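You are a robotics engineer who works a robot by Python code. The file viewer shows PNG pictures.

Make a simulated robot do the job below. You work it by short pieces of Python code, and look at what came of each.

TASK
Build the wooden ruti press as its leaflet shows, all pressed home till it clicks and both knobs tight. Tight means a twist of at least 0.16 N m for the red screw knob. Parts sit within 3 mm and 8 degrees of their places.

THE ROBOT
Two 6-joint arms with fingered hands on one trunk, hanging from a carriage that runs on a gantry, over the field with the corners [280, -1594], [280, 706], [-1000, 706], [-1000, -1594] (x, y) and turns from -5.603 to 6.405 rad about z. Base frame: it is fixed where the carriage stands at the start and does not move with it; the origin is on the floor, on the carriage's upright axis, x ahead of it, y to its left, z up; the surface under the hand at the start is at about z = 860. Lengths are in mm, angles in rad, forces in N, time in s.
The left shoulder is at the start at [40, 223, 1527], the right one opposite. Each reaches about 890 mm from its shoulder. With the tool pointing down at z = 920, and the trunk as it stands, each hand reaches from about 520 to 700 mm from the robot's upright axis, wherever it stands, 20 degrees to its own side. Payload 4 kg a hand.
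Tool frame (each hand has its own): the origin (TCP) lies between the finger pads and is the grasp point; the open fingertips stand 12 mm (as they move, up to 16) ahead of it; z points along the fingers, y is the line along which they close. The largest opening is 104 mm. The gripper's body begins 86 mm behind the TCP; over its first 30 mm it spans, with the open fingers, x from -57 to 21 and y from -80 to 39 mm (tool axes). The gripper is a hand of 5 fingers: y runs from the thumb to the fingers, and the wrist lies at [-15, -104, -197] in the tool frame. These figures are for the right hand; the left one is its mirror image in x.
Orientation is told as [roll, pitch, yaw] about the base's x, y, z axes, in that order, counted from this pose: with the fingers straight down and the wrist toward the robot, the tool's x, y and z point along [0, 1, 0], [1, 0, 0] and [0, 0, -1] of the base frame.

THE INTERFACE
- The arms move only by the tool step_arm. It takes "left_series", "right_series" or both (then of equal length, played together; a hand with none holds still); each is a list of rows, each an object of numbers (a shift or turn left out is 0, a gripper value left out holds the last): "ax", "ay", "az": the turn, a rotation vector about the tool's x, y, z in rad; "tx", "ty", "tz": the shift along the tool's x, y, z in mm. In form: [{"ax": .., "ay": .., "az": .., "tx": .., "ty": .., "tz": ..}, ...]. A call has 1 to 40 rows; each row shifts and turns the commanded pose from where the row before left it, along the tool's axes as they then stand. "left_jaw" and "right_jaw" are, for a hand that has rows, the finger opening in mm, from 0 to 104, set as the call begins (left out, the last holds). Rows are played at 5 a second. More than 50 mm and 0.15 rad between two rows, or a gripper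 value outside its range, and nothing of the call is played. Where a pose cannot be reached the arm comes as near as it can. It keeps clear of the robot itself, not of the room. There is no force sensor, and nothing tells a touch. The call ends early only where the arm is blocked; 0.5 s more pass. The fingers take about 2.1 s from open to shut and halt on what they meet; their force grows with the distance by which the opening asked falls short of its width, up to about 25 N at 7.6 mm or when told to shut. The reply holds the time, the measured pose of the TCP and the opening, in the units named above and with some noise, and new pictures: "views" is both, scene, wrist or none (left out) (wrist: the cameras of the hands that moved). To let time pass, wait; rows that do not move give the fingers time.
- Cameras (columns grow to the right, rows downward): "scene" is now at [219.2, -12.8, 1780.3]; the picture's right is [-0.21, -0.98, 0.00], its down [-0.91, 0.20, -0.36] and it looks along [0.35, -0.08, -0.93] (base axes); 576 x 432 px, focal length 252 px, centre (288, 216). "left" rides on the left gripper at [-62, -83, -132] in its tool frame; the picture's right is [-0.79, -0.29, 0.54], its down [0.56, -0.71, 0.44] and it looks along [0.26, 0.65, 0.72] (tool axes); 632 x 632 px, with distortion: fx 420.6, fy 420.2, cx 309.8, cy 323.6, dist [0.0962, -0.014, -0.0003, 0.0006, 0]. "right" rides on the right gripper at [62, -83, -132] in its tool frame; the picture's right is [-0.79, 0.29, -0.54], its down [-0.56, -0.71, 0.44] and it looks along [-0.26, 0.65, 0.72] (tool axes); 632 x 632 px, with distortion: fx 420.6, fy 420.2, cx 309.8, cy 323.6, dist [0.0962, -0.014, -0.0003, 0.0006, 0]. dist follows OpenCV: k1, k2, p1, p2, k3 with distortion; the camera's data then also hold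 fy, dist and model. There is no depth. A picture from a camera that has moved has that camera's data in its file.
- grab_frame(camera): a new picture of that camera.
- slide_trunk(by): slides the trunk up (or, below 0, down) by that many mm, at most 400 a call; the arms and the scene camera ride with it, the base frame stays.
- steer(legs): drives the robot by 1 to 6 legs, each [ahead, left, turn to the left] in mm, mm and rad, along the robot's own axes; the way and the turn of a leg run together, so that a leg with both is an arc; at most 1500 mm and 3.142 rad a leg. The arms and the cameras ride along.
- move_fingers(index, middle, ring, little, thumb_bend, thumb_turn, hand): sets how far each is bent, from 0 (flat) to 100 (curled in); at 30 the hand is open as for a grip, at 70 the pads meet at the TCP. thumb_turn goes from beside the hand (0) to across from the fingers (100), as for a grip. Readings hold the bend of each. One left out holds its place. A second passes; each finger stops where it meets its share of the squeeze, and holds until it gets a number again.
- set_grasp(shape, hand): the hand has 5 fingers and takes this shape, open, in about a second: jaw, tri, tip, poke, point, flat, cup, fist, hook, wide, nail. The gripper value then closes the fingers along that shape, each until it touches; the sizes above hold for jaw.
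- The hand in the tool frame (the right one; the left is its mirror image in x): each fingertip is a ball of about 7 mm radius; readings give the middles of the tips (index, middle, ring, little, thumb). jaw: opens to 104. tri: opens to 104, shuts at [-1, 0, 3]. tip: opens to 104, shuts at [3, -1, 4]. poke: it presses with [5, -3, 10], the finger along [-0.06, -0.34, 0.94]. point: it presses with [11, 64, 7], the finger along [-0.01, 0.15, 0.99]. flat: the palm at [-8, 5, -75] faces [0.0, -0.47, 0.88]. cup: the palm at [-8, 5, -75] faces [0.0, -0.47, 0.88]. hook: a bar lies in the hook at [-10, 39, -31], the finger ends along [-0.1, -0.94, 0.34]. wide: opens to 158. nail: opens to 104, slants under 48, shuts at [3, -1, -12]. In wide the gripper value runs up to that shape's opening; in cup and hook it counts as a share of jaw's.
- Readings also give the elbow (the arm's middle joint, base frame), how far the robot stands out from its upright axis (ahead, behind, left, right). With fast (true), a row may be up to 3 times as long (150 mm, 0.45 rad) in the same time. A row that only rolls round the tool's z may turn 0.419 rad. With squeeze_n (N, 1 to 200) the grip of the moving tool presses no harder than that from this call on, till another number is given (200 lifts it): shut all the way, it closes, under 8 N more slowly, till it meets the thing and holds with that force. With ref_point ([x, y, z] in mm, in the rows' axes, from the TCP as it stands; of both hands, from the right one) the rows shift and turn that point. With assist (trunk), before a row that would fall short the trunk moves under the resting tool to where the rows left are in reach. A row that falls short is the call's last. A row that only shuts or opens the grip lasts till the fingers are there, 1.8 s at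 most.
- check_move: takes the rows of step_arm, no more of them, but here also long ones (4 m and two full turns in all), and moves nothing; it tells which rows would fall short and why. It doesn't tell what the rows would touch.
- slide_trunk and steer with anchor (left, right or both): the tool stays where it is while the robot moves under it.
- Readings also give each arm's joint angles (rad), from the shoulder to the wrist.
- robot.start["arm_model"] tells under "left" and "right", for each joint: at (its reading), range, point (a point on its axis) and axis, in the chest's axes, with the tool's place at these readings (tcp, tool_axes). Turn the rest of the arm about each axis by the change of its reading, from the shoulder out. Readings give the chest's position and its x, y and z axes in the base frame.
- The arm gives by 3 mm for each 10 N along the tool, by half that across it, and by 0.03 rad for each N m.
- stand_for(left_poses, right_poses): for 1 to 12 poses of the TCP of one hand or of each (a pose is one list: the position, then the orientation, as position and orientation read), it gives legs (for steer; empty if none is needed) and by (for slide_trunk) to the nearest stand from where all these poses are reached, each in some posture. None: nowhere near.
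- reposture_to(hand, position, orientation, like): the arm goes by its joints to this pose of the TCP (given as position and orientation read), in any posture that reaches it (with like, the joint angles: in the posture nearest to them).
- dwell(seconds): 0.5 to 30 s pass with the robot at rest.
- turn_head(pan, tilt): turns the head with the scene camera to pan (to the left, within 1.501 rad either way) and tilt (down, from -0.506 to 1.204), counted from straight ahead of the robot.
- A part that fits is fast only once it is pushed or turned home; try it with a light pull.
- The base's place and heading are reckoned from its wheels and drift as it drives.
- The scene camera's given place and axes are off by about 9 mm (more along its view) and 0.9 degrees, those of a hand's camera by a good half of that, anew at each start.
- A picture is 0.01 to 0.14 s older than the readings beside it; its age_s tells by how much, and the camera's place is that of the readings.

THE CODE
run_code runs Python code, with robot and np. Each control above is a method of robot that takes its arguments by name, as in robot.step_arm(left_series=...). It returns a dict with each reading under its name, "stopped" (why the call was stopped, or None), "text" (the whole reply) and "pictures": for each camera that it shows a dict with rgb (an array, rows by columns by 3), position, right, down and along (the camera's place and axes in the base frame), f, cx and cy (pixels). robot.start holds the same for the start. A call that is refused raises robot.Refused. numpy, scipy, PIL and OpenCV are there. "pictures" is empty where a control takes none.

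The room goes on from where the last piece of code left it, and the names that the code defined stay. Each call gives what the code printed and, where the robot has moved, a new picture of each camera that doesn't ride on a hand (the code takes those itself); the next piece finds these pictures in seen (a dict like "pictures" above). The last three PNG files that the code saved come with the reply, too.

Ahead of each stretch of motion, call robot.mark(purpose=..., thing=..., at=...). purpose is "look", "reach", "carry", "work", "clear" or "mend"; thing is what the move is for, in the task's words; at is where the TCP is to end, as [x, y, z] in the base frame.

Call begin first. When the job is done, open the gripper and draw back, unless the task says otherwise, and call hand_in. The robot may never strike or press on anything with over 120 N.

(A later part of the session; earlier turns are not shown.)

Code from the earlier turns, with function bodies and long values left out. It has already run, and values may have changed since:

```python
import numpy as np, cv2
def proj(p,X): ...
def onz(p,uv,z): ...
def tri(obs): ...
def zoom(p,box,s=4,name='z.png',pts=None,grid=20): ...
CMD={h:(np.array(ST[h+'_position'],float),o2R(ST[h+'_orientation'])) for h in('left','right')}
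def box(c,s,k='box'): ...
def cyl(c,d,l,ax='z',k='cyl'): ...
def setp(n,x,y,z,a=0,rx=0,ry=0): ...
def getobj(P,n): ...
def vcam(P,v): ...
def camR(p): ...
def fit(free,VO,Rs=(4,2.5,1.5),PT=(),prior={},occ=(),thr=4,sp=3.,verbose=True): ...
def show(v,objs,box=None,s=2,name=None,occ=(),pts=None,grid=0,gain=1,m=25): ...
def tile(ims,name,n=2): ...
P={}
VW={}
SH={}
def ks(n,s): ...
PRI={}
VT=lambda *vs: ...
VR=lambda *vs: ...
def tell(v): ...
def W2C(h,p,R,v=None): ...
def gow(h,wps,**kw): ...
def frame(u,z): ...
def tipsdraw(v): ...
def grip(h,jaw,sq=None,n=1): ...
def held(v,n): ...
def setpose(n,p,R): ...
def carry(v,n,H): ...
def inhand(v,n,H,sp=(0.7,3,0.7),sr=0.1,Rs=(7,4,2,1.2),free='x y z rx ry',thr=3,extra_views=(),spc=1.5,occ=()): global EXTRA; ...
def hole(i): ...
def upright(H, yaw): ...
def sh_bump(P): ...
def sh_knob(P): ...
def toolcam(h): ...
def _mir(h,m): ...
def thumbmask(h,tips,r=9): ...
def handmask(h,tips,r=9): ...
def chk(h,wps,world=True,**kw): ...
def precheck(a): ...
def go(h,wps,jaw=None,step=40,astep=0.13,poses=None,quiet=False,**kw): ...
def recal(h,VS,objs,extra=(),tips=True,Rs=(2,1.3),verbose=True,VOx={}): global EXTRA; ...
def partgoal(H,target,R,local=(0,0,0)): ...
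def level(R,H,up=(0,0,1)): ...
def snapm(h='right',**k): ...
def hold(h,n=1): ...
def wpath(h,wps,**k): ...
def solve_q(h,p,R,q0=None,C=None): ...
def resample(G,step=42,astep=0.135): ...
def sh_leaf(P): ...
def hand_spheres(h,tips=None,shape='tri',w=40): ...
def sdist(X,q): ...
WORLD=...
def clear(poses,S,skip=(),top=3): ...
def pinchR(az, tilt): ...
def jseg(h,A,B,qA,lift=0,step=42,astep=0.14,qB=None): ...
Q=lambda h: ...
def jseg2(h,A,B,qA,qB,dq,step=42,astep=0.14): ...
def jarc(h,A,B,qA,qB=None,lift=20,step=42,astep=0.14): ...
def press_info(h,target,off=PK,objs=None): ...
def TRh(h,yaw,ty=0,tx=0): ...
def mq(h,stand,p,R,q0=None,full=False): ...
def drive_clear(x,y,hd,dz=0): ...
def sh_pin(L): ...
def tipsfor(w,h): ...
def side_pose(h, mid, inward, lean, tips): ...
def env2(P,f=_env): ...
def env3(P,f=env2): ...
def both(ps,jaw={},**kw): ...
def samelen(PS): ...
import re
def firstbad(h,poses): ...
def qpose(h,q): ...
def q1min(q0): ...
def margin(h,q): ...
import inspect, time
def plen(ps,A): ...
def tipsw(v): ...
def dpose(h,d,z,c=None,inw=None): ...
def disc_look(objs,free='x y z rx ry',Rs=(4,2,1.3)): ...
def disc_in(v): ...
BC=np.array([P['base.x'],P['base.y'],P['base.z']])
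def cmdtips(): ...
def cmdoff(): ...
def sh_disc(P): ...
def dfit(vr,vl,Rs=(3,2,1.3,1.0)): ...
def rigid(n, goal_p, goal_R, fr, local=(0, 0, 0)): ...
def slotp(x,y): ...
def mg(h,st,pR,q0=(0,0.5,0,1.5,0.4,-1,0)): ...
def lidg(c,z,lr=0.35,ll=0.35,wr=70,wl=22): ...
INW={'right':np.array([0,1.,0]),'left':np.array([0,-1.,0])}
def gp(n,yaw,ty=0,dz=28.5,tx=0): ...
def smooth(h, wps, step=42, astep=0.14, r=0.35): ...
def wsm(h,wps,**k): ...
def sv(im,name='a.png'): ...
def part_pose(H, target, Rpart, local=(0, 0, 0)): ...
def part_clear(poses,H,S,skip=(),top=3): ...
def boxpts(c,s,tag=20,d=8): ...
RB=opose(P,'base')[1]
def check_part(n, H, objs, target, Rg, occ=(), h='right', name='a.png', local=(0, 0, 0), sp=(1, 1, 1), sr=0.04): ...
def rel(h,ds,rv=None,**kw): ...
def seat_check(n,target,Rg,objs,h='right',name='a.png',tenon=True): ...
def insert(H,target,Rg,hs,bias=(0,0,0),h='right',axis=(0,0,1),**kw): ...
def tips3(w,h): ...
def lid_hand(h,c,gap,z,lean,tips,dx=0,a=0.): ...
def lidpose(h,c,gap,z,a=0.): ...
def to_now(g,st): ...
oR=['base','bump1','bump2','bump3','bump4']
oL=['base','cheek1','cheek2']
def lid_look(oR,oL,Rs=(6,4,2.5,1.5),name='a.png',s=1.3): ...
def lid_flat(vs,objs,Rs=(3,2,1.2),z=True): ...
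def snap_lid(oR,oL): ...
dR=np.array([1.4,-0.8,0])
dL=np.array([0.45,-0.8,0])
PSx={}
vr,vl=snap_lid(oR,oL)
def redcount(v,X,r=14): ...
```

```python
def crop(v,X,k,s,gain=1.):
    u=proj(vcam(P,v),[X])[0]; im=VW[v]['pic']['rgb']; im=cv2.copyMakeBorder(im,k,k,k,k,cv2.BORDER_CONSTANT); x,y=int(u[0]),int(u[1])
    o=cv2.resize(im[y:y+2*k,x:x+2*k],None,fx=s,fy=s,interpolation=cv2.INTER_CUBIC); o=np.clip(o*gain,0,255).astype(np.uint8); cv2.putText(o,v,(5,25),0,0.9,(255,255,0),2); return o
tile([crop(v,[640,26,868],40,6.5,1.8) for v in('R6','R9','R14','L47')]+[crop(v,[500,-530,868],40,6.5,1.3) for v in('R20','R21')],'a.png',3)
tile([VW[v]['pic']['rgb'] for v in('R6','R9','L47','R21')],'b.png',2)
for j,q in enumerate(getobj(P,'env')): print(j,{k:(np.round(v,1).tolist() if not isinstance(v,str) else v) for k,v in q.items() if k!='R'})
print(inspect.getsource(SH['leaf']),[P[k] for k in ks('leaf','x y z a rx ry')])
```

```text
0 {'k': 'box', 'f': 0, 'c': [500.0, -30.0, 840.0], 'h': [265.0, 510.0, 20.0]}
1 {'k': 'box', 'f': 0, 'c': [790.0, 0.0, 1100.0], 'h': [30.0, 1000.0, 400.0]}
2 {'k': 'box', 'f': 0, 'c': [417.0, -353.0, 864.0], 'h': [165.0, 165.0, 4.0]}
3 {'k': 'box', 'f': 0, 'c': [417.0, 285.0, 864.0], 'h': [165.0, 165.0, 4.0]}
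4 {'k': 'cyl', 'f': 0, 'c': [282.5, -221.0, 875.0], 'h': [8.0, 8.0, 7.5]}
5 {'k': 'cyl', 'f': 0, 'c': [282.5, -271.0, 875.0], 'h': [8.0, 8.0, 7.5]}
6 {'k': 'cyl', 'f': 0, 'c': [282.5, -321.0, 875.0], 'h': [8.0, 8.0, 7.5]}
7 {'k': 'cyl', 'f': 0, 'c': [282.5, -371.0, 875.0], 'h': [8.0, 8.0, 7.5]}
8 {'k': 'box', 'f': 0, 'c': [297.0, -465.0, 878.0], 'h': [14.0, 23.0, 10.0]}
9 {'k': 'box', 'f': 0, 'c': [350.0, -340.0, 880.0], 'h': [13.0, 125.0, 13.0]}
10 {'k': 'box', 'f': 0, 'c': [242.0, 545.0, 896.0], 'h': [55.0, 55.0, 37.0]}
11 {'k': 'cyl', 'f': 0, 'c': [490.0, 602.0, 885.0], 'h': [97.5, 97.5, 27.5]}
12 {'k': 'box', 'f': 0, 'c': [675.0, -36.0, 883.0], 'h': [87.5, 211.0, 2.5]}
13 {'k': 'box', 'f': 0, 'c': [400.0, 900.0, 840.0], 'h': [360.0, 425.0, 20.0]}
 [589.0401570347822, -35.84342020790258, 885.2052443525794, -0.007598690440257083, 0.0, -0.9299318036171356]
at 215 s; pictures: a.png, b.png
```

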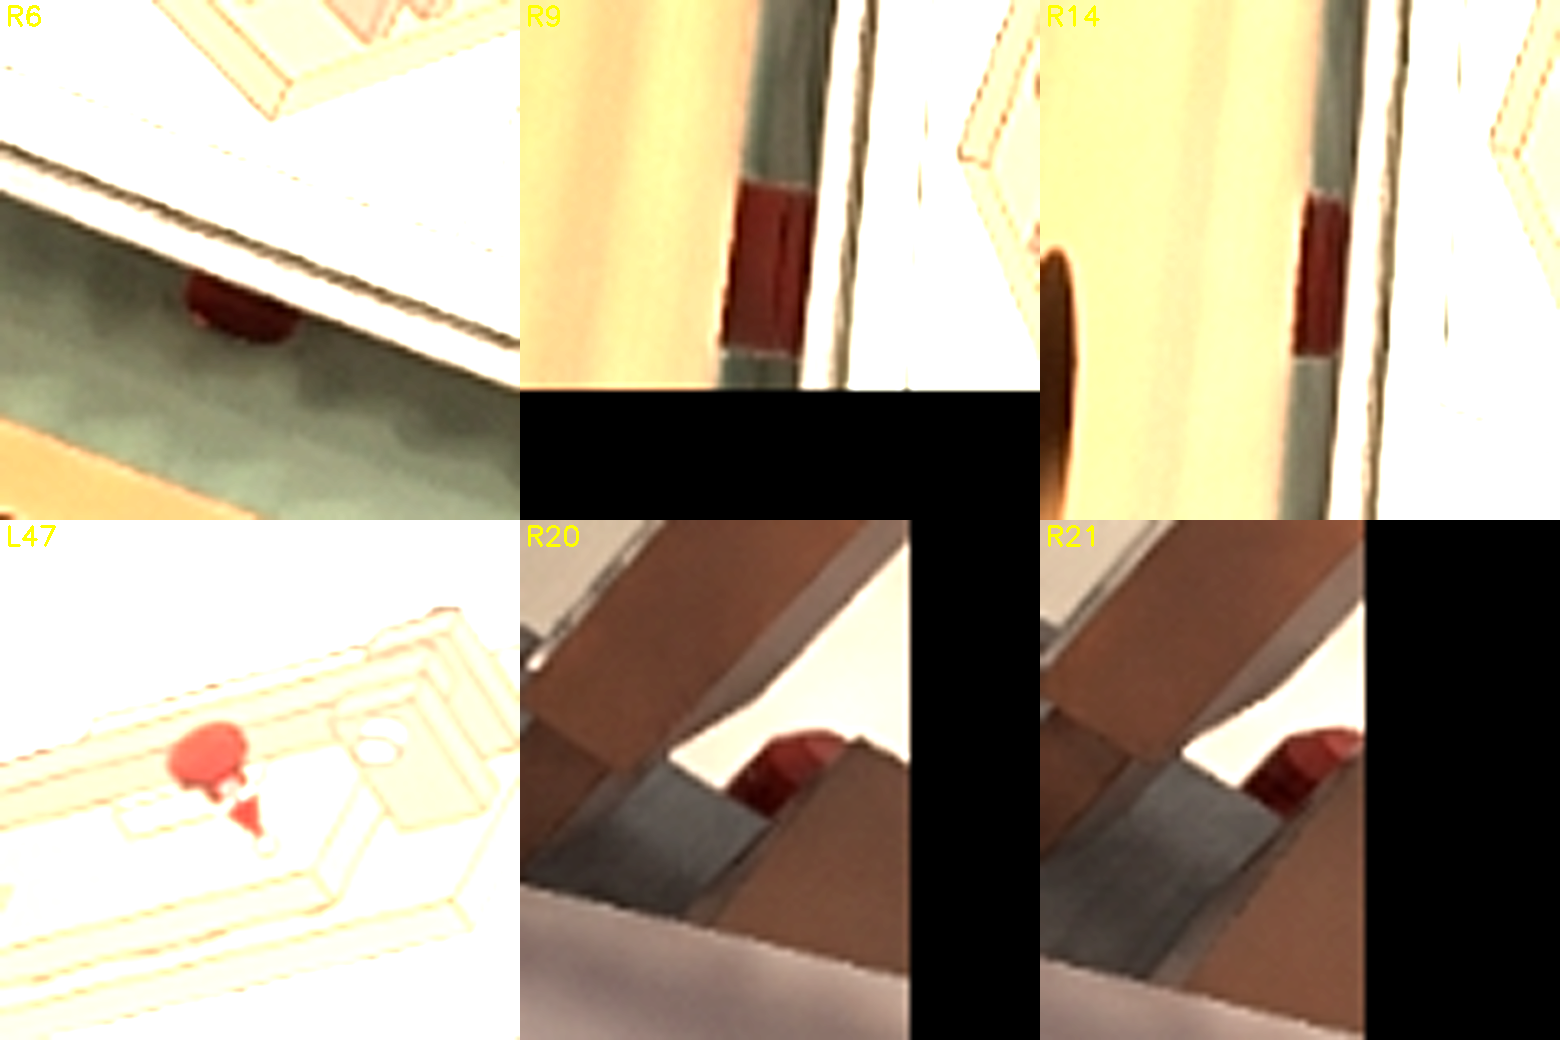

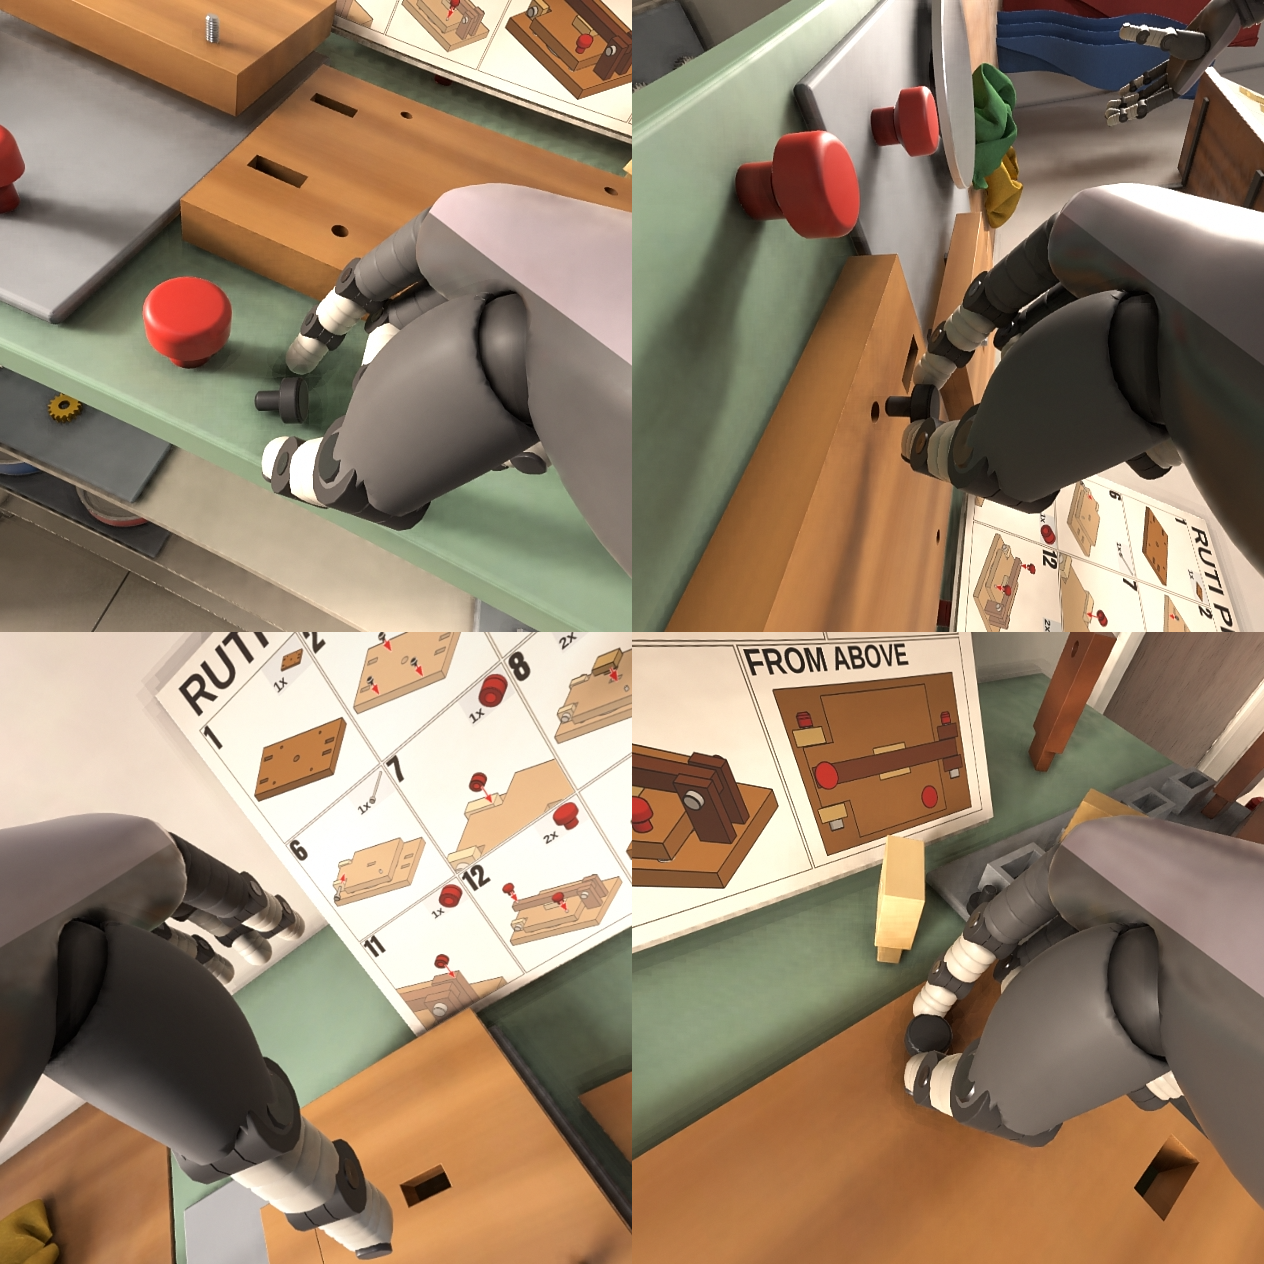

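```python
def vis(X,minpx=0):
    o=[]
    for v in VW:
        if VW[v]['cam']=='scene': continue
        c=vcam(P,v); d=(np.array(X)-c['position'])@camR(c)[:,2]
        if d<20: continue
        u=proj(c,[X])[0]
        if 5<u[0]<627 and 5<u[1]<627 and np.linalg.norm(np.array(X)-c['position'])<d*1.6:
            m=VW[v].get('mask'); 
            if m is not None and m[int(u[1]),int(u[0])]: continue
            o.append((v,round(d)))
    return o
for X in([350,-230,888],[350,-350,888],[350,-385,888],[350,-460,888],[305,-500,910],[506,140,879],[506,290,879]): print(X,vis(X))
```

```text
[350, -230, 888] [('R46', 194)]
[350, -350, 888] [('R35', 198), ('R36', 164), ('R37', 196), ('R48', 391), ('R80', 266), ('R81', 246)]
[350, -385, 888] [('R48', 377), ('R80', 291), ('R81', 270)]
[350, -460, 888] [('R48', 348)]
[305, -500, 910] [('R48', 291)]
[506, 140, 879] [('R2', 357), ('R3', 400), ('R5', 355), ('R6', 319), ('R7', 349), ('R8', 371), ('R14', 357), ('R15', 348), ('R16', 348), ('R26', 352), ('R27', 357), ('R28', 357), ('R29', 341), ('R30', 317), ('R31', 346), ('R32', 426), ('R33', 424), ('R34', 424), ('R35', 557), ('R36', 520), ('R37', 551), ('R38', 251), ('R39', 247), ('R40', 270), ('R41', 241), ('R42', 325), ('R43', 317), ('R46', 460), ('L47', 271), ('L50', 294), ('R55', 299), ('L62', 323), ('R72', 347), ('R73', 285), ('R74', 271), ('R76', 219), ('R77', 212), ('R78', 200), ('R79', 201), ('R82', 283), ('R83', 274), ('R84', 262), ('R85', 264), ('R87', 209), ('R89', 171), ('R91', 183), ('L97', 249)]
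[506, 290, 879] [('R2', 397), ('R3', 422), ('R4', 466), ('R5', 392), ('R7', 360), ('R8', 389), ('R13', 451), ('R14', 460), ('R15', 449), ('R16', 449), ('R26', 401), ('R27', 406), ('R28', 406), ('R29', 426), ('R30', 403), ('R31', 431), ('R32', 503), ('R33', 501), ('R34', 501), ('R35', 648), ('R36', 611), ('R37', 642), ('R38', 344), ('R39', 340), ('R40', 362), ('R41', 324), ('R42', 407), ('R43', 399), ('R44', 462), ('R45', 461), ('R46', 535), ('L50', 319), ('R53', 323), ('L54', 310), ('R55', 276), ('L56', 266), ('R57', 278), ('L58', 267), ('R59', 292), ('L60', 282), ('R61', 323), ('L62', 313), ('R82', 249), ('R83', 238), ('L88', 240), ('L90', 178), ('L92', 191)]
at 215 s; pictures: none, as the robot has not moved
```

```python
def full(v,s=1.3,gain=1.):
    o=cv2.resize(VW[v]['pic']['rgb'],None,fx=s,fy=s,interpolation=cv2.INTER_CUBIC); o=np.clip(o*gain,0,255).astype(np.uint8); cv2.putText(o,v,(5,25),0,0.9,(255,255,0),2); return o
tile([full(v) for v in('R46','R48','R36','R81')],'a.png',2)
r=robot.grab_frame(camera='scene'); zoom(r['pictures']['scene'],(115,110,435,250),s=5,name='b.png',grid=20)
```

```text
at 215 s; pictures: a.png, b.png
```

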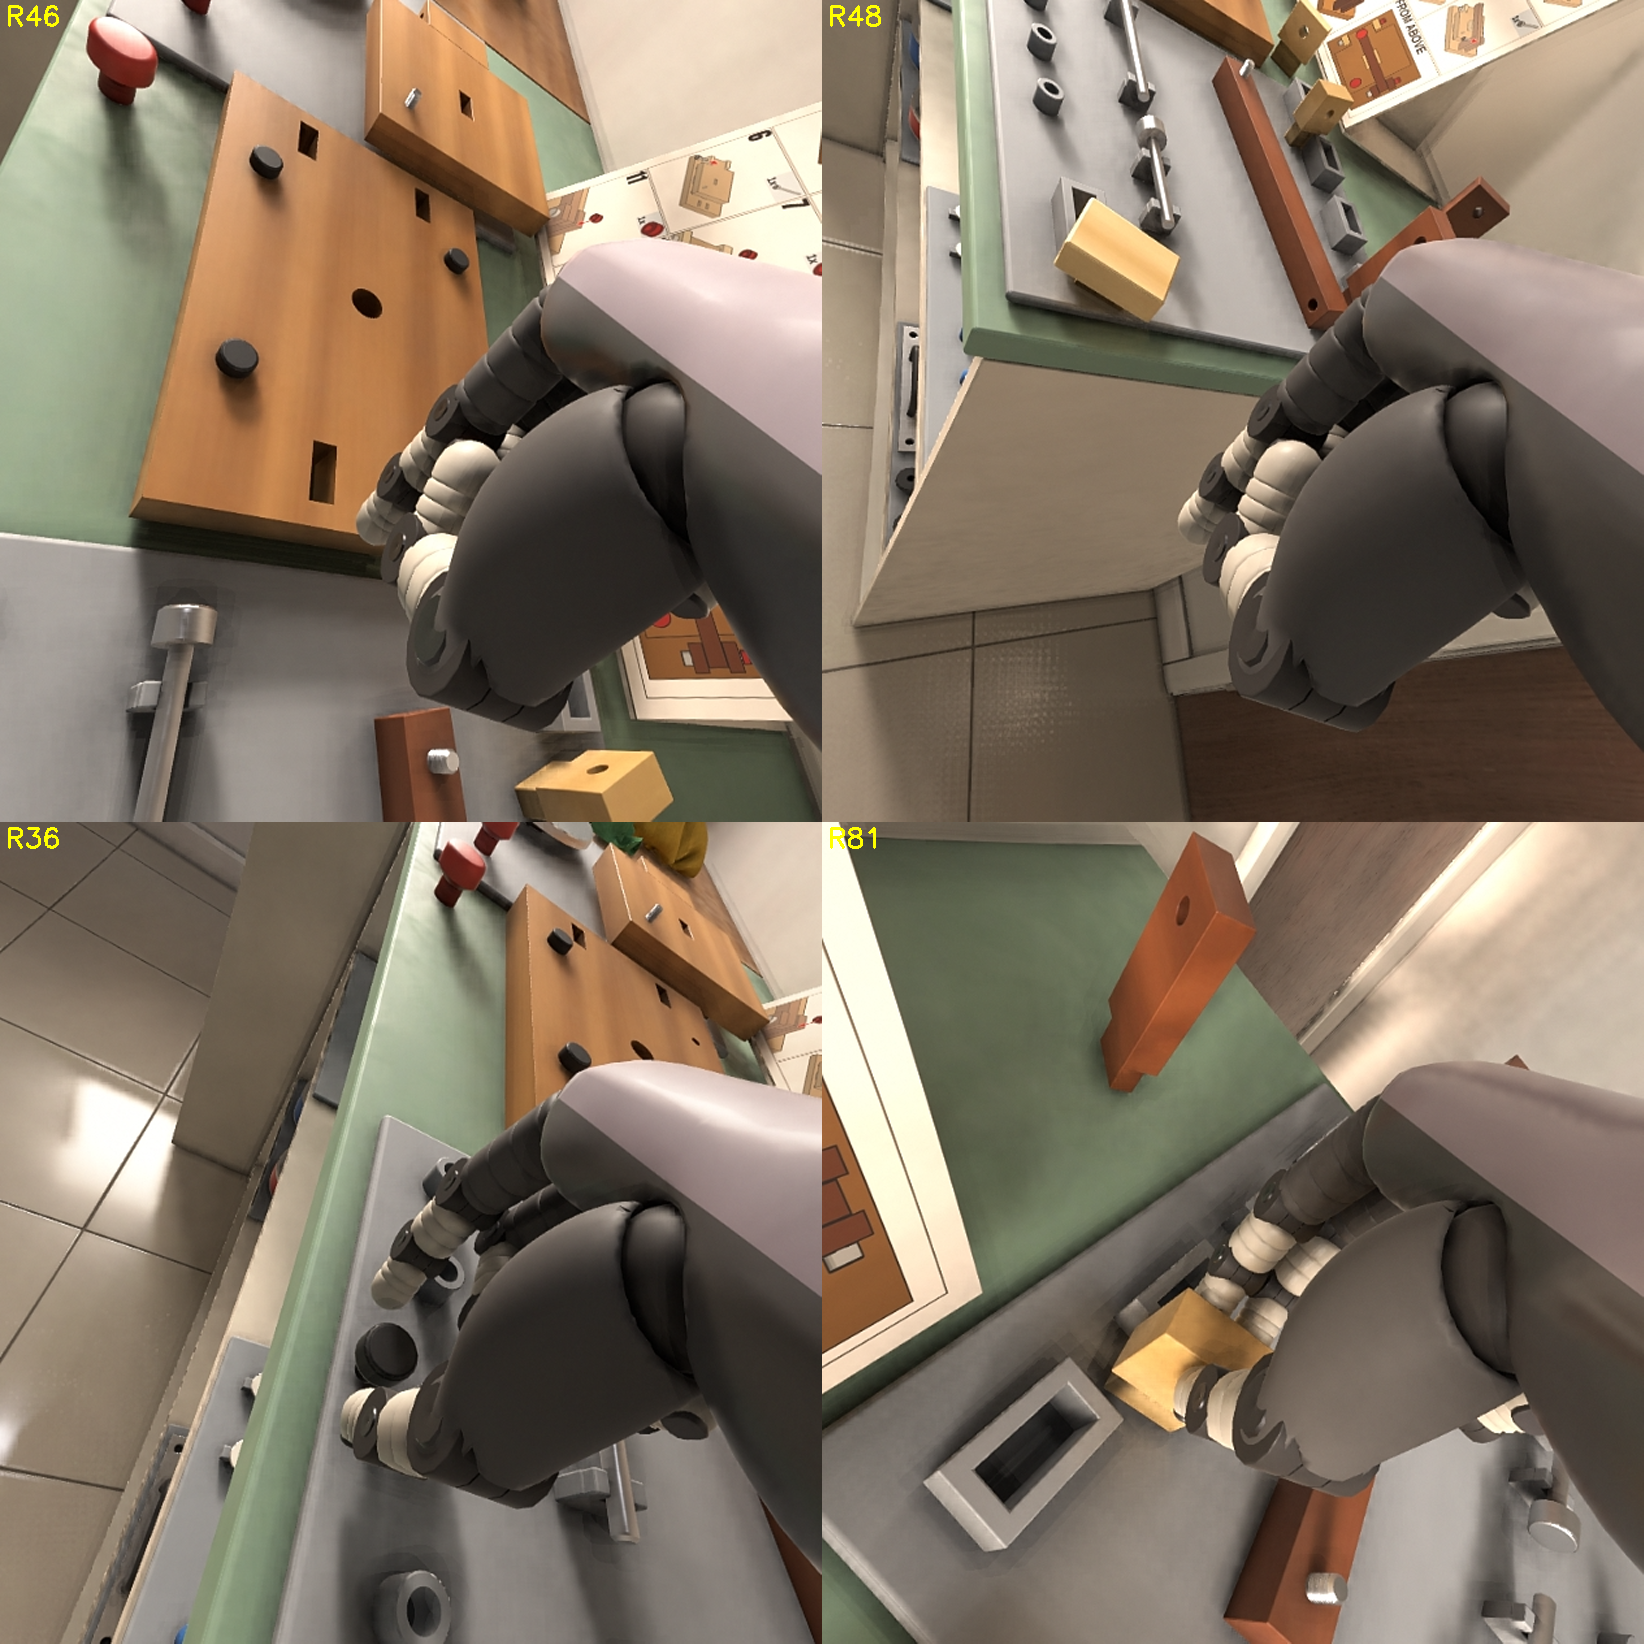

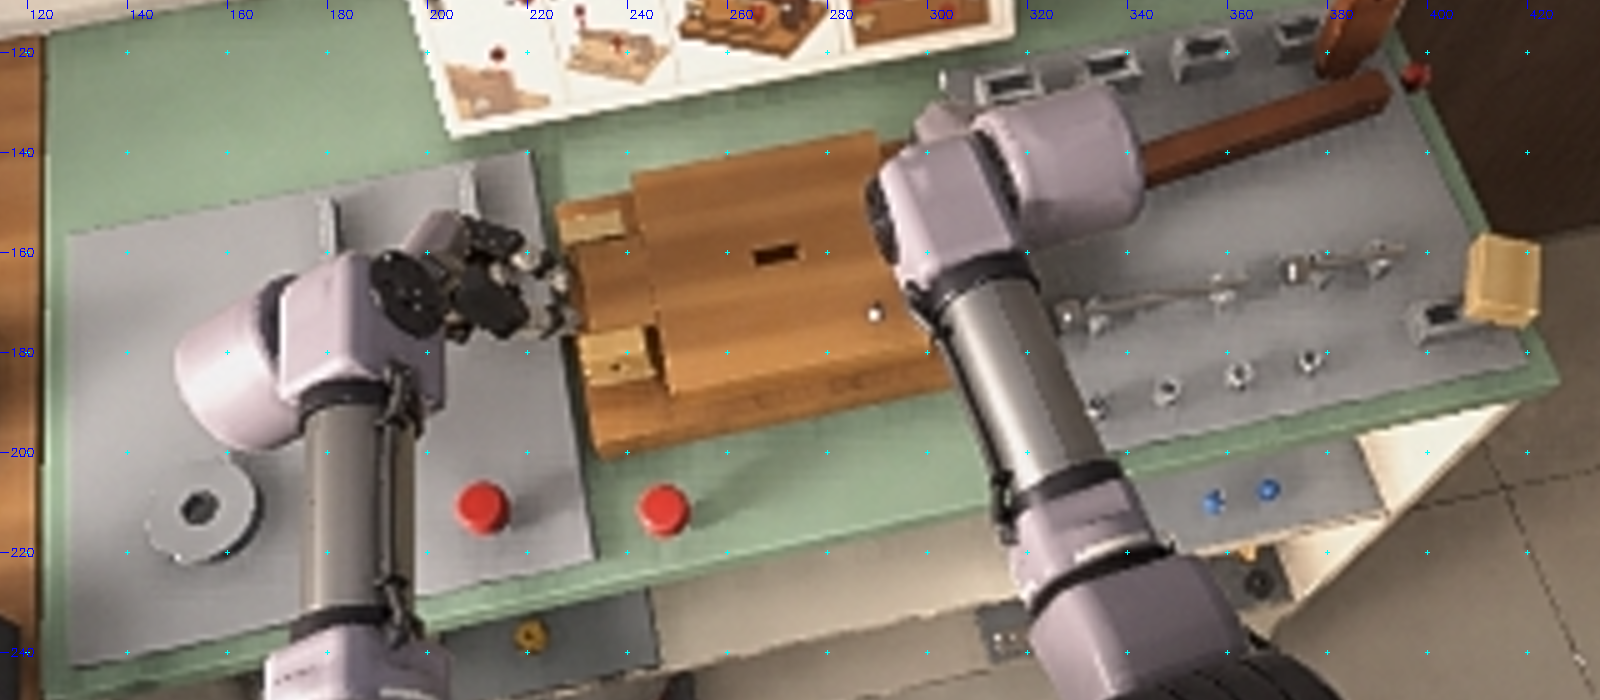

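```python
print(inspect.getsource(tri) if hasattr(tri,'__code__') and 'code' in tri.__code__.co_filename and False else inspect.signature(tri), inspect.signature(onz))
def ray(v,u):
    c=vcam(P,v); X=onz(c,u,0.) if False else None
pl_tip=tri([(vcam(P,'R36'),(625/1.3,(1537-822)/1.3)),(vcam(P,'R48'),((1144-822)/1.3,97/1.3)),(vcam(P,'R81'),((1547-822)/1.3,(1599-822)/1.3))]) if True else None
print(pl_tip)
```

```text
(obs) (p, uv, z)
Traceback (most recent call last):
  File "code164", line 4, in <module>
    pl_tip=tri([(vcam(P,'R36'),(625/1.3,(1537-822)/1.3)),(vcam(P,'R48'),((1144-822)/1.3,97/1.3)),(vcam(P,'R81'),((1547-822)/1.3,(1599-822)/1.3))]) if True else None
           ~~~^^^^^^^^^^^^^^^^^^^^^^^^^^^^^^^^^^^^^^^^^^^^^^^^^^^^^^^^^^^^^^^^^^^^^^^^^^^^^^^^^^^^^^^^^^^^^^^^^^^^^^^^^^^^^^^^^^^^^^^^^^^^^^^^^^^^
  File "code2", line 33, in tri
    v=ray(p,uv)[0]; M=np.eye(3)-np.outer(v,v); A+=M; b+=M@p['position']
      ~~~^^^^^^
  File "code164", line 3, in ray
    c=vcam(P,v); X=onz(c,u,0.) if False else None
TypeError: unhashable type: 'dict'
at 215 s; pictures: none, as the robot has not moved
```

```python
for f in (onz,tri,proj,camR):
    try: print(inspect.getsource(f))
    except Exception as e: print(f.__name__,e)
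def ray(p,uv):
    uv=np.array(uv,float).reshape(-1,2); fx=p['f']; fy=p.get('fy',fx) or fx
    x=np.c_[(uv[:,0]-p['cx'])/fx,(uv[:,1]-p['cy'])/fy]
    if p.get('dist') is not None and np.any(p.get('dist')):
        K=np.array([[fx,0,p['cx']],[0,fy,p['cy']],[0,0,1.]])
        x=cv2.undistortPointsIter(uv.reshape(-1,1,2),K,np.array(p['dist'],float),None,None,(3,50,1e-9)).reshape(-1,2)
    d=np.c_[x,np.ones(len(x))]@camR(p).T; return d/np.linalg.norm(d,axis=1)[:,None]
for v in('R48','S93'):
    c=vcam(P,v); X=np.array([300.,-480,880]); u=proj(c,[X])[0]; print(u,onz(c,u,880))
pl_tip=tri([(vcam(P,'R36'),(625/1.3,(1537-822)/1.3)),(vcam(P,'R48'),((1144-822)/1.3,97/1.3)),(vcam(P,'R81'),((1547-822)/1.3,(1599-822)/1.3))]); print(pl_tip)
```

```text
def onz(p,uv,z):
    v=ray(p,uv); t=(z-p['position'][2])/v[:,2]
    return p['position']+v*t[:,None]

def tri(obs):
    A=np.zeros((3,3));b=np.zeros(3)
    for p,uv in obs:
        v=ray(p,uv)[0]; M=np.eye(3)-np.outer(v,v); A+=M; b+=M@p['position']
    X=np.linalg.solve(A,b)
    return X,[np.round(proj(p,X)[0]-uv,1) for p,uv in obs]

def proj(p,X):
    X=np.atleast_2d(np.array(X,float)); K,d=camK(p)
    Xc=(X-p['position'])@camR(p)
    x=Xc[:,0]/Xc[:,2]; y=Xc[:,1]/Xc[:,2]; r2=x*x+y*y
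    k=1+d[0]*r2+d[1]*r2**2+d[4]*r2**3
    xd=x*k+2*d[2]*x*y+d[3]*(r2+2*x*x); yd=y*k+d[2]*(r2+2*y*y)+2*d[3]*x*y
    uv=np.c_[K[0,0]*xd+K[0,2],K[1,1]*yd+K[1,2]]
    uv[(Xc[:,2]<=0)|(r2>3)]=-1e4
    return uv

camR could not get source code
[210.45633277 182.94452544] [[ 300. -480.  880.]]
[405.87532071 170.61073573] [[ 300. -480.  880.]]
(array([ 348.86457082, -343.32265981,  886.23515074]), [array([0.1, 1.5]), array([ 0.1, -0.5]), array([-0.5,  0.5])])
at 215 s; pictures: none, as the robot has not moved
```

```python
print(tri([(vcam(P,'R48'),((1168-822)/1.3,222/1.3)),(vcam(P,'S93'),(394,160))]),onz(vcam(P,'R46'),(184/1.3,645/1.3),892),tri([(vcam(P,'R48'),((1150-822)/1.3,127/1.3)),(vcam(P,'R81'),((1553-822)/1.3,(1528-822)/1.3))]))
P['id']=20.; P['ih']=12.; P['is']=8.; P['iL']=120.; P['iS']=74.
setp('pinL',349,-224,886,0,-np.pi/2,0); setp('pinS',349,-384,886,0,-np.pi/2,0)
tile([show('R46',['pinL'],box=(60,430,240,632),s=4),show('R48',['pinL','pinS'],box=(170,0,350,202),s=4),show('R81',['pinL','pinS'],box=(452,430,632,632),s=4),show('R36',['pinL'],box=(390,430,570,632),s=4)],'a.png',2)
```

```text
(array([ 347.97034684, -453.89060039,  884.25767307]), [array([-1.5,  0. ]), array([-0. , -0.4])]) [[ 348.47337002 -226.55413952  892.        ]] (array([ 348.98473896, -375.78766828,  887.09807228]), [array([1.3, 1.9]), array([2.2, 3.1])])
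Traceback (most recent call last):
  File "code166", line 4, in <module>
    tile([show('R46',['pinL'],box=(60,430,240,632),s=4),show('R48',['pinL','pinS'],box=(170,0,350,202),s=4),show('R81',['pinL','pinS'],box=(452,430,632,632),s=4),show('R36',['pinL'],box=(390,430,570,632),s=4)],'a.png',2)
          ~~~~^^^^^^^^^^^^^^^^^^^^^^^^^^^^^^^^^^^^^^^^^
TypeError: vis() takes from 1 to 2 positional arguments but 4 were given
at 215 s; pictures: none, as the robot has not moved
```

```python
import linecache, dis, gc, types
for k,vv in list(linecache.cache.items()):
    if k.startswith('code') and len(vv)>2:
        s=''.join(vv[2])
        if 'def vis(' in s or 'def ray(' in s: print(k,len(s),[m.start() for m in re.finditer(r'def (vis|ray)\(',s)])
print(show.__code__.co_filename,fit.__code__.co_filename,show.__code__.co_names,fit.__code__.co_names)
olds=[o for o in gc.get_objects() if isinstance(o,types.FunctionType) and o.__name__ in('vis','ray')]
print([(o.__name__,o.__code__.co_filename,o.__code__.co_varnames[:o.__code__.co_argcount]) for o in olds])
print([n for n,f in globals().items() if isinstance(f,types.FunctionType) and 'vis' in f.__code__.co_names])
```

```text
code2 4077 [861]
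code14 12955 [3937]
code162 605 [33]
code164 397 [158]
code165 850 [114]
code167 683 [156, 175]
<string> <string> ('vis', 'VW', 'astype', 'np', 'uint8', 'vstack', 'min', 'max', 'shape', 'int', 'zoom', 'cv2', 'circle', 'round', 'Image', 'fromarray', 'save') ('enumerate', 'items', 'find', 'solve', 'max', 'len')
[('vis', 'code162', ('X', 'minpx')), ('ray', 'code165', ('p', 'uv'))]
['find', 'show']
at 215 s; pictures: none, as the robot has not moved
```

```python
s=''.join(linecache.cache['code14'][2]); i=s.index('def vis('); print(s[i-200:i+1500])
s2=''.join(linecache.cache['code2'][2]); j=s2.index('def ray('); print(s2[j:j+500])
views_of=vis
```

```text
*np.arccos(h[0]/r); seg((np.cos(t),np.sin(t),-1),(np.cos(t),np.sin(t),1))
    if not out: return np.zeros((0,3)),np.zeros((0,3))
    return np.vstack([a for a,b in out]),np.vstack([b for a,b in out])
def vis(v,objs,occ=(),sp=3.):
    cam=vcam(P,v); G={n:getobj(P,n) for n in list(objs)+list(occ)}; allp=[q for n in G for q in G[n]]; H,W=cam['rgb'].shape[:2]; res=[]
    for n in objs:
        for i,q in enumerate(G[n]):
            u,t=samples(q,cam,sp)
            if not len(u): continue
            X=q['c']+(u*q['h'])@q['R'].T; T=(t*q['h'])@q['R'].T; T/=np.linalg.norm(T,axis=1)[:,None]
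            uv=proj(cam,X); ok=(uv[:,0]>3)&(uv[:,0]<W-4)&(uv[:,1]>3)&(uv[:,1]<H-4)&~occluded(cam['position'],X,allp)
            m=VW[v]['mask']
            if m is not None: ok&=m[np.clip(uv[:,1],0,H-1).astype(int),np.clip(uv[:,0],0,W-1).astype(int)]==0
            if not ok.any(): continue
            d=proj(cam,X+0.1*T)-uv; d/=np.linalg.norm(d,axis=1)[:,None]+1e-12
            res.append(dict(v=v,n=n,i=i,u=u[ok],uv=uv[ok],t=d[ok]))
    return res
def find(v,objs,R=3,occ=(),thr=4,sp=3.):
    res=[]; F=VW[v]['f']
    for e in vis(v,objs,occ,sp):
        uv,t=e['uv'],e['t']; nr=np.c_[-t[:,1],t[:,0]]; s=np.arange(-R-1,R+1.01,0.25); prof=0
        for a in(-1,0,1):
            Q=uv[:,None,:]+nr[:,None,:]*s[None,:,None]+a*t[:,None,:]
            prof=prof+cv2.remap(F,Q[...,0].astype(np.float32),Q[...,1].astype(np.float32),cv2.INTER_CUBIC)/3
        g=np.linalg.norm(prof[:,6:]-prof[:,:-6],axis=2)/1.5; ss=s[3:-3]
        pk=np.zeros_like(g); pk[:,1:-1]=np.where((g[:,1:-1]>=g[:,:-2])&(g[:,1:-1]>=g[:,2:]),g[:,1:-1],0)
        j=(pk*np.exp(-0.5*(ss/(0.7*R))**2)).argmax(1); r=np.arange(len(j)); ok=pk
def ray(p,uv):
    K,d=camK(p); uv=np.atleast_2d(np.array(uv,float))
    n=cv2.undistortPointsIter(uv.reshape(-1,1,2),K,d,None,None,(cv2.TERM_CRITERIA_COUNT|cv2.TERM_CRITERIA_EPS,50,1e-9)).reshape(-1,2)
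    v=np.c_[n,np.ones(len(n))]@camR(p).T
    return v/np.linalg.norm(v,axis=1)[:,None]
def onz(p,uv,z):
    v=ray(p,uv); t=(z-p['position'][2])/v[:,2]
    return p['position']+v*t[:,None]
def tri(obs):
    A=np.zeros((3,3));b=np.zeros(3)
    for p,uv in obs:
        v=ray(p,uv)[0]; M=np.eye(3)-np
at 215 s; pictures: none, as the robot has not moved
```

```python
exec(s[i:s.index('def find(')],globals()); exec(s2[j:s2.index('def onz(')],globals())
fn=sorted(n for n,f in globals().items() if isinstance(f,types.FunctionType)); print(fn)
used=set()
for n in fn:
    def walk(co):
        used.update(x.argval for x in dis.get_instructions(co) if x.opname=='LOAD_GLOBAL')
        for c_ in co.co_consts:
            if isinstance(c_,types.CodeType): walk(c_)
    walk(globals()[n].__code__)
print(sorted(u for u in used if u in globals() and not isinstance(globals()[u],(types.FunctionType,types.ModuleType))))
tile([show('R46',['pinL'],box=(60,430,240,632),s=4),show('R48',['pinL','pinS'],box=(170,0,350,202),s=4),show('R81',['pinL','pinS'],box=(452,430,632,632),s=4),show('R36',['pinL'],box=(390,430,570,632),s=4)],'a.png',2)
```

```text
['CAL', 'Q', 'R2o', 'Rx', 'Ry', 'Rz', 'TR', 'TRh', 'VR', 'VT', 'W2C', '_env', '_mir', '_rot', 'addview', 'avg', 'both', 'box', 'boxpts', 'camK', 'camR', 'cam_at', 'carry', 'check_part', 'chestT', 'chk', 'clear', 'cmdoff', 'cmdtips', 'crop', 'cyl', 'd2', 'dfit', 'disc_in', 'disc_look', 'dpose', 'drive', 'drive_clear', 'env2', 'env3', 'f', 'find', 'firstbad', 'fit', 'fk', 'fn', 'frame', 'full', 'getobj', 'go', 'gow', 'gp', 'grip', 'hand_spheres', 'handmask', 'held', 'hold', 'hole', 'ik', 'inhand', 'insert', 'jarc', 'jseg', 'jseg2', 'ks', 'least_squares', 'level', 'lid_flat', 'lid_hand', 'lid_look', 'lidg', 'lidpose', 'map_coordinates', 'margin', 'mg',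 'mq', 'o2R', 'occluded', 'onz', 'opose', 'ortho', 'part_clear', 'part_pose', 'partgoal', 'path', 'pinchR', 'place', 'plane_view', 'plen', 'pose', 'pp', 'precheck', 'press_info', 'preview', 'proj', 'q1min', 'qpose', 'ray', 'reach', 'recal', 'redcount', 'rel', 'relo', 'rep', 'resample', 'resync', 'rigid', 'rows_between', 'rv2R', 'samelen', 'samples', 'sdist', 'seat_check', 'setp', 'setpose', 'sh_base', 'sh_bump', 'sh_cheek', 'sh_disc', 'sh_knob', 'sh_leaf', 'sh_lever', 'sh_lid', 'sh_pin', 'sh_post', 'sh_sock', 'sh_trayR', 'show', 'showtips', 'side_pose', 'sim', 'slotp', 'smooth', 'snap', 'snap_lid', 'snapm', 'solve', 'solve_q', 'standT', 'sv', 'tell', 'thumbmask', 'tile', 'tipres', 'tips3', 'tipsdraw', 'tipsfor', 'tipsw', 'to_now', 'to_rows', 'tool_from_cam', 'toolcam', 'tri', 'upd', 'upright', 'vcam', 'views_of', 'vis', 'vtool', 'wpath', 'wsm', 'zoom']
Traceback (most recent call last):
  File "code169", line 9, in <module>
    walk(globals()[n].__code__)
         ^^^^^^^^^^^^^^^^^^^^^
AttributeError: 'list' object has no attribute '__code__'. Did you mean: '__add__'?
at 215 s; pictures: none, as the robot has not moved
```

```python
used=set()
def walk(co):
    used.update(x.argval for x in dis.get_instructions(co) if x.opname=='LOAD_GLOBAL')
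    for c_ in co.co_consts:
        if isinstance(c_,types.CodeType): walk(c_)
for n_ in [n_ for n_,f_ in globals().items() if isinstance(f_,types.FunctionType)]:
    if isinstance(globals()[n_],types.FunctionType) and globals()[n_].__globals__ is globals(): walk(globals()[n_].__code__)
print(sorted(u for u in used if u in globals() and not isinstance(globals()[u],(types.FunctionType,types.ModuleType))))
tile([show('R46',['pinL'],box=(60,430,240,632),s=4),show('R48',['pinL','pinS'],box=(170,0,350,202),s=4),show('R81',['pinL','pinS'],box=(452,430,632,632),s=4),show('R36',['pinL'],box=(390,430,570,632),s=4)],'a.png',2)
```

```text
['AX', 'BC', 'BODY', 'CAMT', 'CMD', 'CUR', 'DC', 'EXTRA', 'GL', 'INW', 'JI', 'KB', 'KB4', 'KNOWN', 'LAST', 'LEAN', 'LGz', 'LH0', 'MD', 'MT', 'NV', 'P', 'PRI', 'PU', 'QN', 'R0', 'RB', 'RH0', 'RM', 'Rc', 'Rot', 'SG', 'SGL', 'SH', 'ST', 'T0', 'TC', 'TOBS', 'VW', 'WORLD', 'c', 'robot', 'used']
at 215 s; pictures: a.png
```

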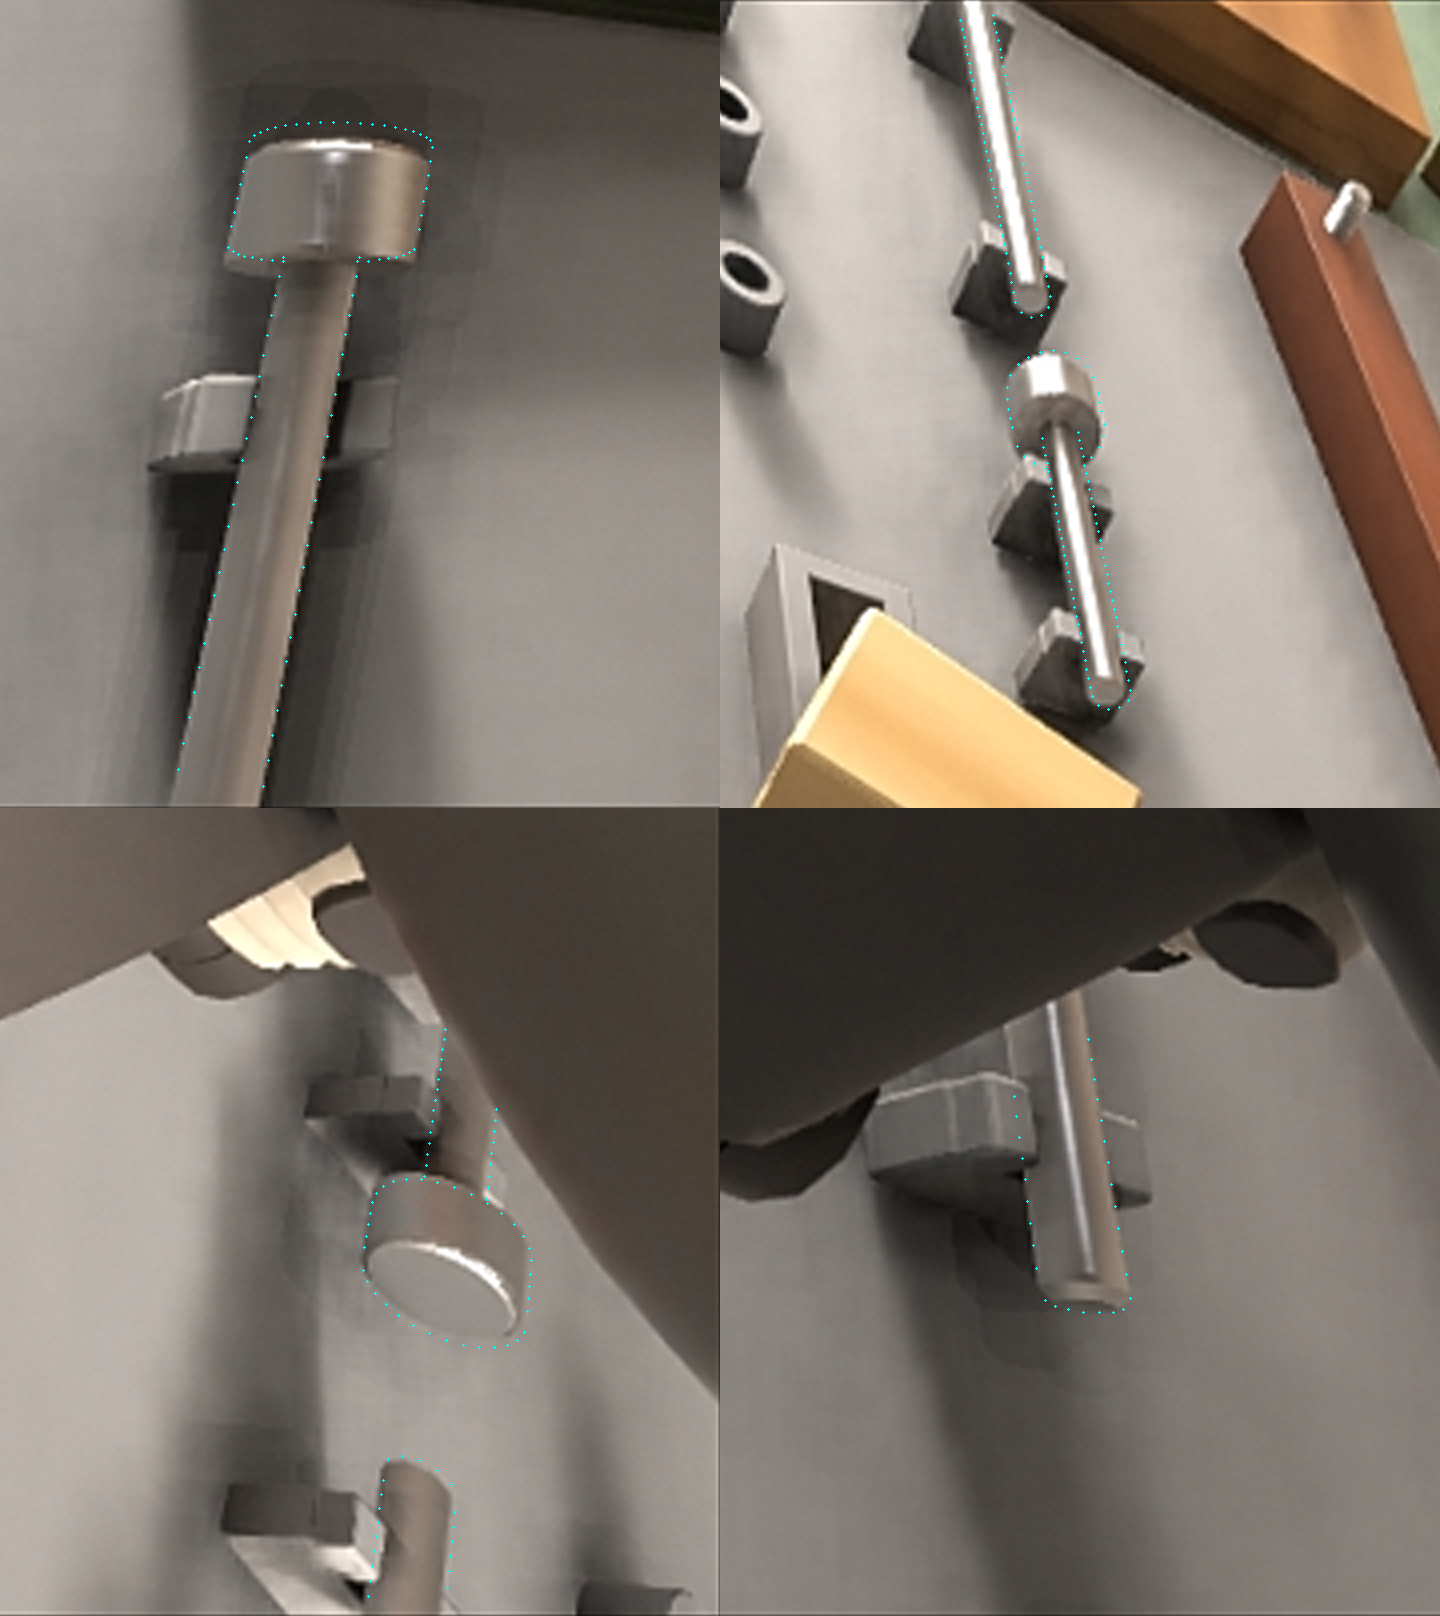

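```python
P['pinL.y']=-225.5; P['iL']=118.; P['pinL.x']=P['pinS.x']=348.6; P['pinS.y']=-384.5; P['iS']=72.
fit(ks('pinL','x y z')+ks('pinS','x y z')+['id','ih','iL','iS','is'],{'R46':['pinL'],'R48':['pinL','pinS'],'R81':['pinL','pinS'],'R80':['pinL','pinS'],'R36':['pinL'],'R35':['pinL']},Rs=(3,2,1.2),sp=1.5,prior={'id':(20,0.5),'ih':(12,0.5),'is':(8,0.2)})
P['ad']=18.; P['ah']=16.
SH['cap']=lambda P:[cyl((0,0,P['ah']/2),P['ad'],P['ah'],k='scyl',f=0.8)]
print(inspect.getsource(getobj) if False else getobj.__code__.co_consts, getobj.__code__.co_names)
setp('cap2',640,26,860)
tile([show('R6',['cap2','leaf'],box=(410,45,490,105),s=9,gain=1.8),show('R9',['cap2','leaf','base'],box=(270,572,350,632),s=9,gain=1.6),show('R14',['cap2','leaf','base'],box=(280,555,360,615),s=9,gain=1.6),show('R10',['cap2','leaf','base'],box=(270,572,350,632),s=9,gain=1.6)],'a.png',2)
```

```text
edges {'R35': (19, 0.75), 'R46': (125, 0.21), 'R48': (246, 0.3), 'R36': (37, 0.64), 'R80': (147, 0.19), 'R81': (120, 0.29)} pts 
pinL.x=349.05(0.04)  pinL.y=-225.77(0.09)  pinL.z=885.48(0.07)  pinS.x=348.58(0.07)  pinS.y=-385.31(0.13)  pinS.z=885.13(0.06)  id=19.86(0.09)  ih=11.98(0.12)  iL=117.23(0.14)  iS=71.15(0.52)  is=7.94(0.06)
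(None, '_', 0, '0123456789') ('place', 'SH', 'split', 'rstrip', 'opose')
at 215 s; pictures: a.png
```

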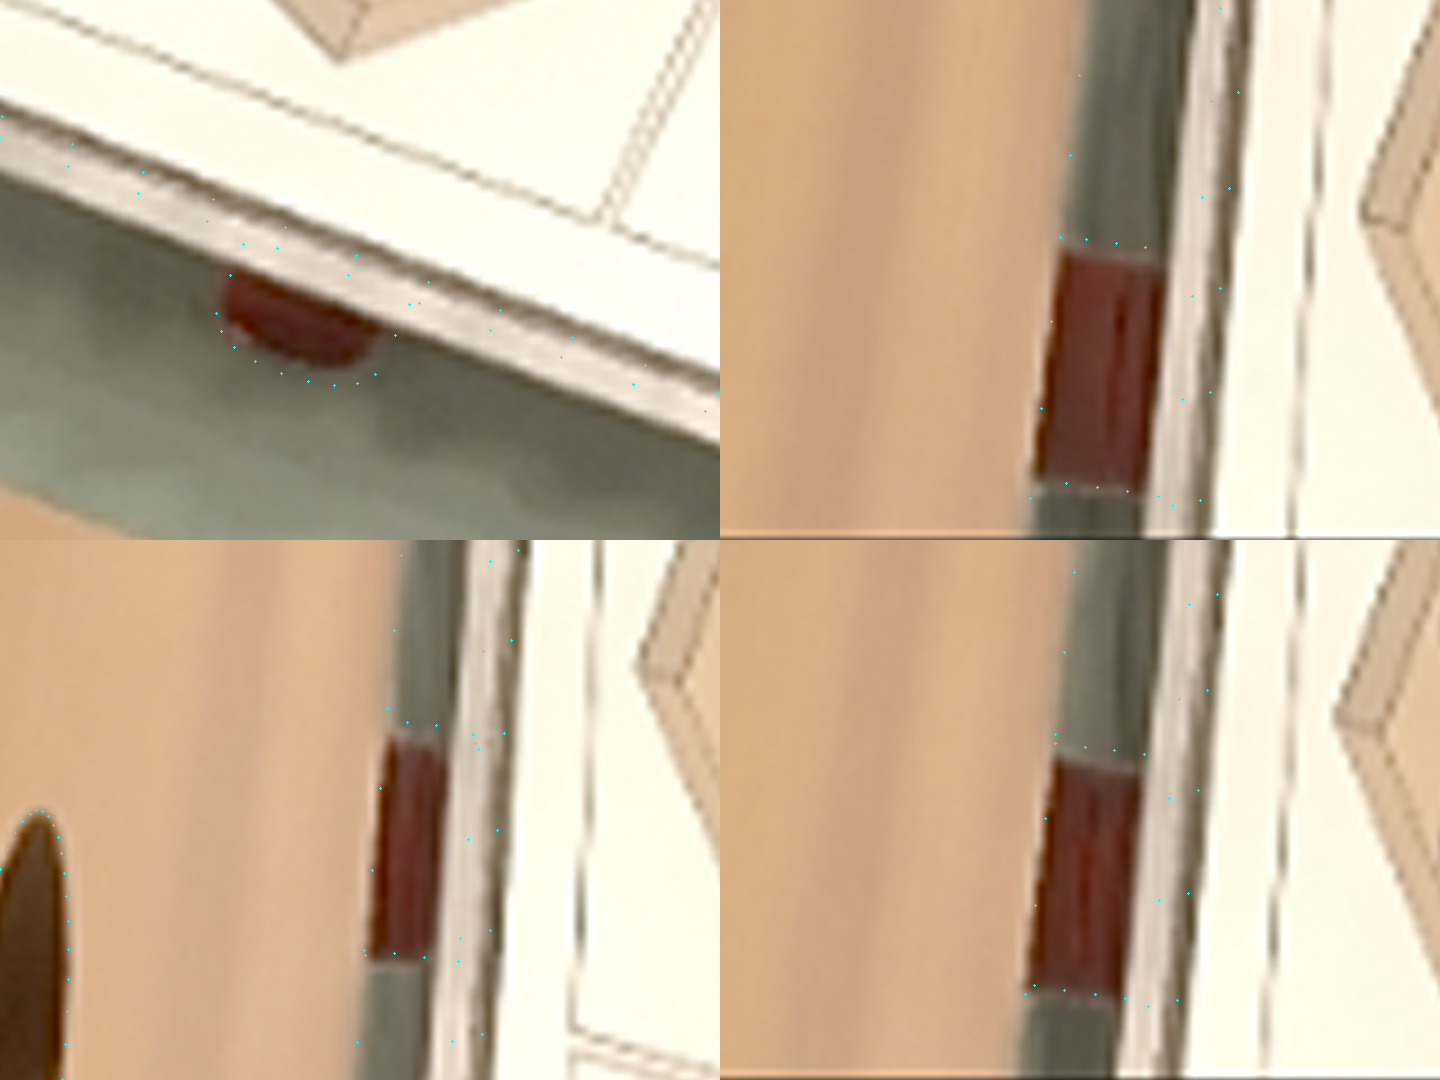

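```python
P['sht']=4.
SH['shelf']=lambda P:[box((85,0,P['sht']/2),(170,422,P['sht']))]
setp('shelf',589,-35.8,880,P['leaf.a'])
P['cap2.x']=642
VS=['R6','R9','R10','R11','R13','R14','R15']
fit(ks('cap2','x y')+['ad'],{v:['cap2'] for v in VS},Rs=(2,1.2),sp=1,occ=['shelf','base','leaf'],prior={'ad':(18,0.3)})
VS2=VS+['R21','L99','R74','R98','L97']
fit(ks('shelf','x z a')+['sht'],{v:['shelf'] for v in VS2},Rs=(2,1.2),sp=2,occ=['leaf','base','lid'],prior={'sht':(4,0.5)})
tile([show('R6',['cap2','shelf'],box=(410,45,490,105),s=9,gain=1.2,occ=['leaf']),show('R9',['cap2','shelf'],box=(270,572,350,632),s=9,gain=1.2,occ=['leaf','base']),show('L99',['shelf'],box=(150,150,230,210),s=9,occ=['leaf']),show('R74',['shelf'],box=(220,180,300,240),s=9,occ=['leaf'])],'a.png',2)
```

```text
edges {'R9': (21, 0.62), 'R6': (20, 0.28), 'R10': (16, 0.3), 'R14': (10, 0.48), 'R13': (11, 0.21), 'R15': (10, 0.27), 'R11': (11, 0.23)} pts 
cap2.x=644.23(0.57)  cap2.y=26.13(0.14)  ad=17.26(0.16)
edges {'R74': (85, 0.2), 'R6': (9, 0.82), 'R21': (42, 0.2), 'L99': (80, 0.3), 'L97': (71, 0.17), 'R98': (71, 0.12)} pts 
shelf.x=591.75(0.17)  shelf.z=876.97(0.17)  shelf.a=-0.0078(0.0005)  sht=4.64(0.10)
at 215 s; pictures: a.png
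```

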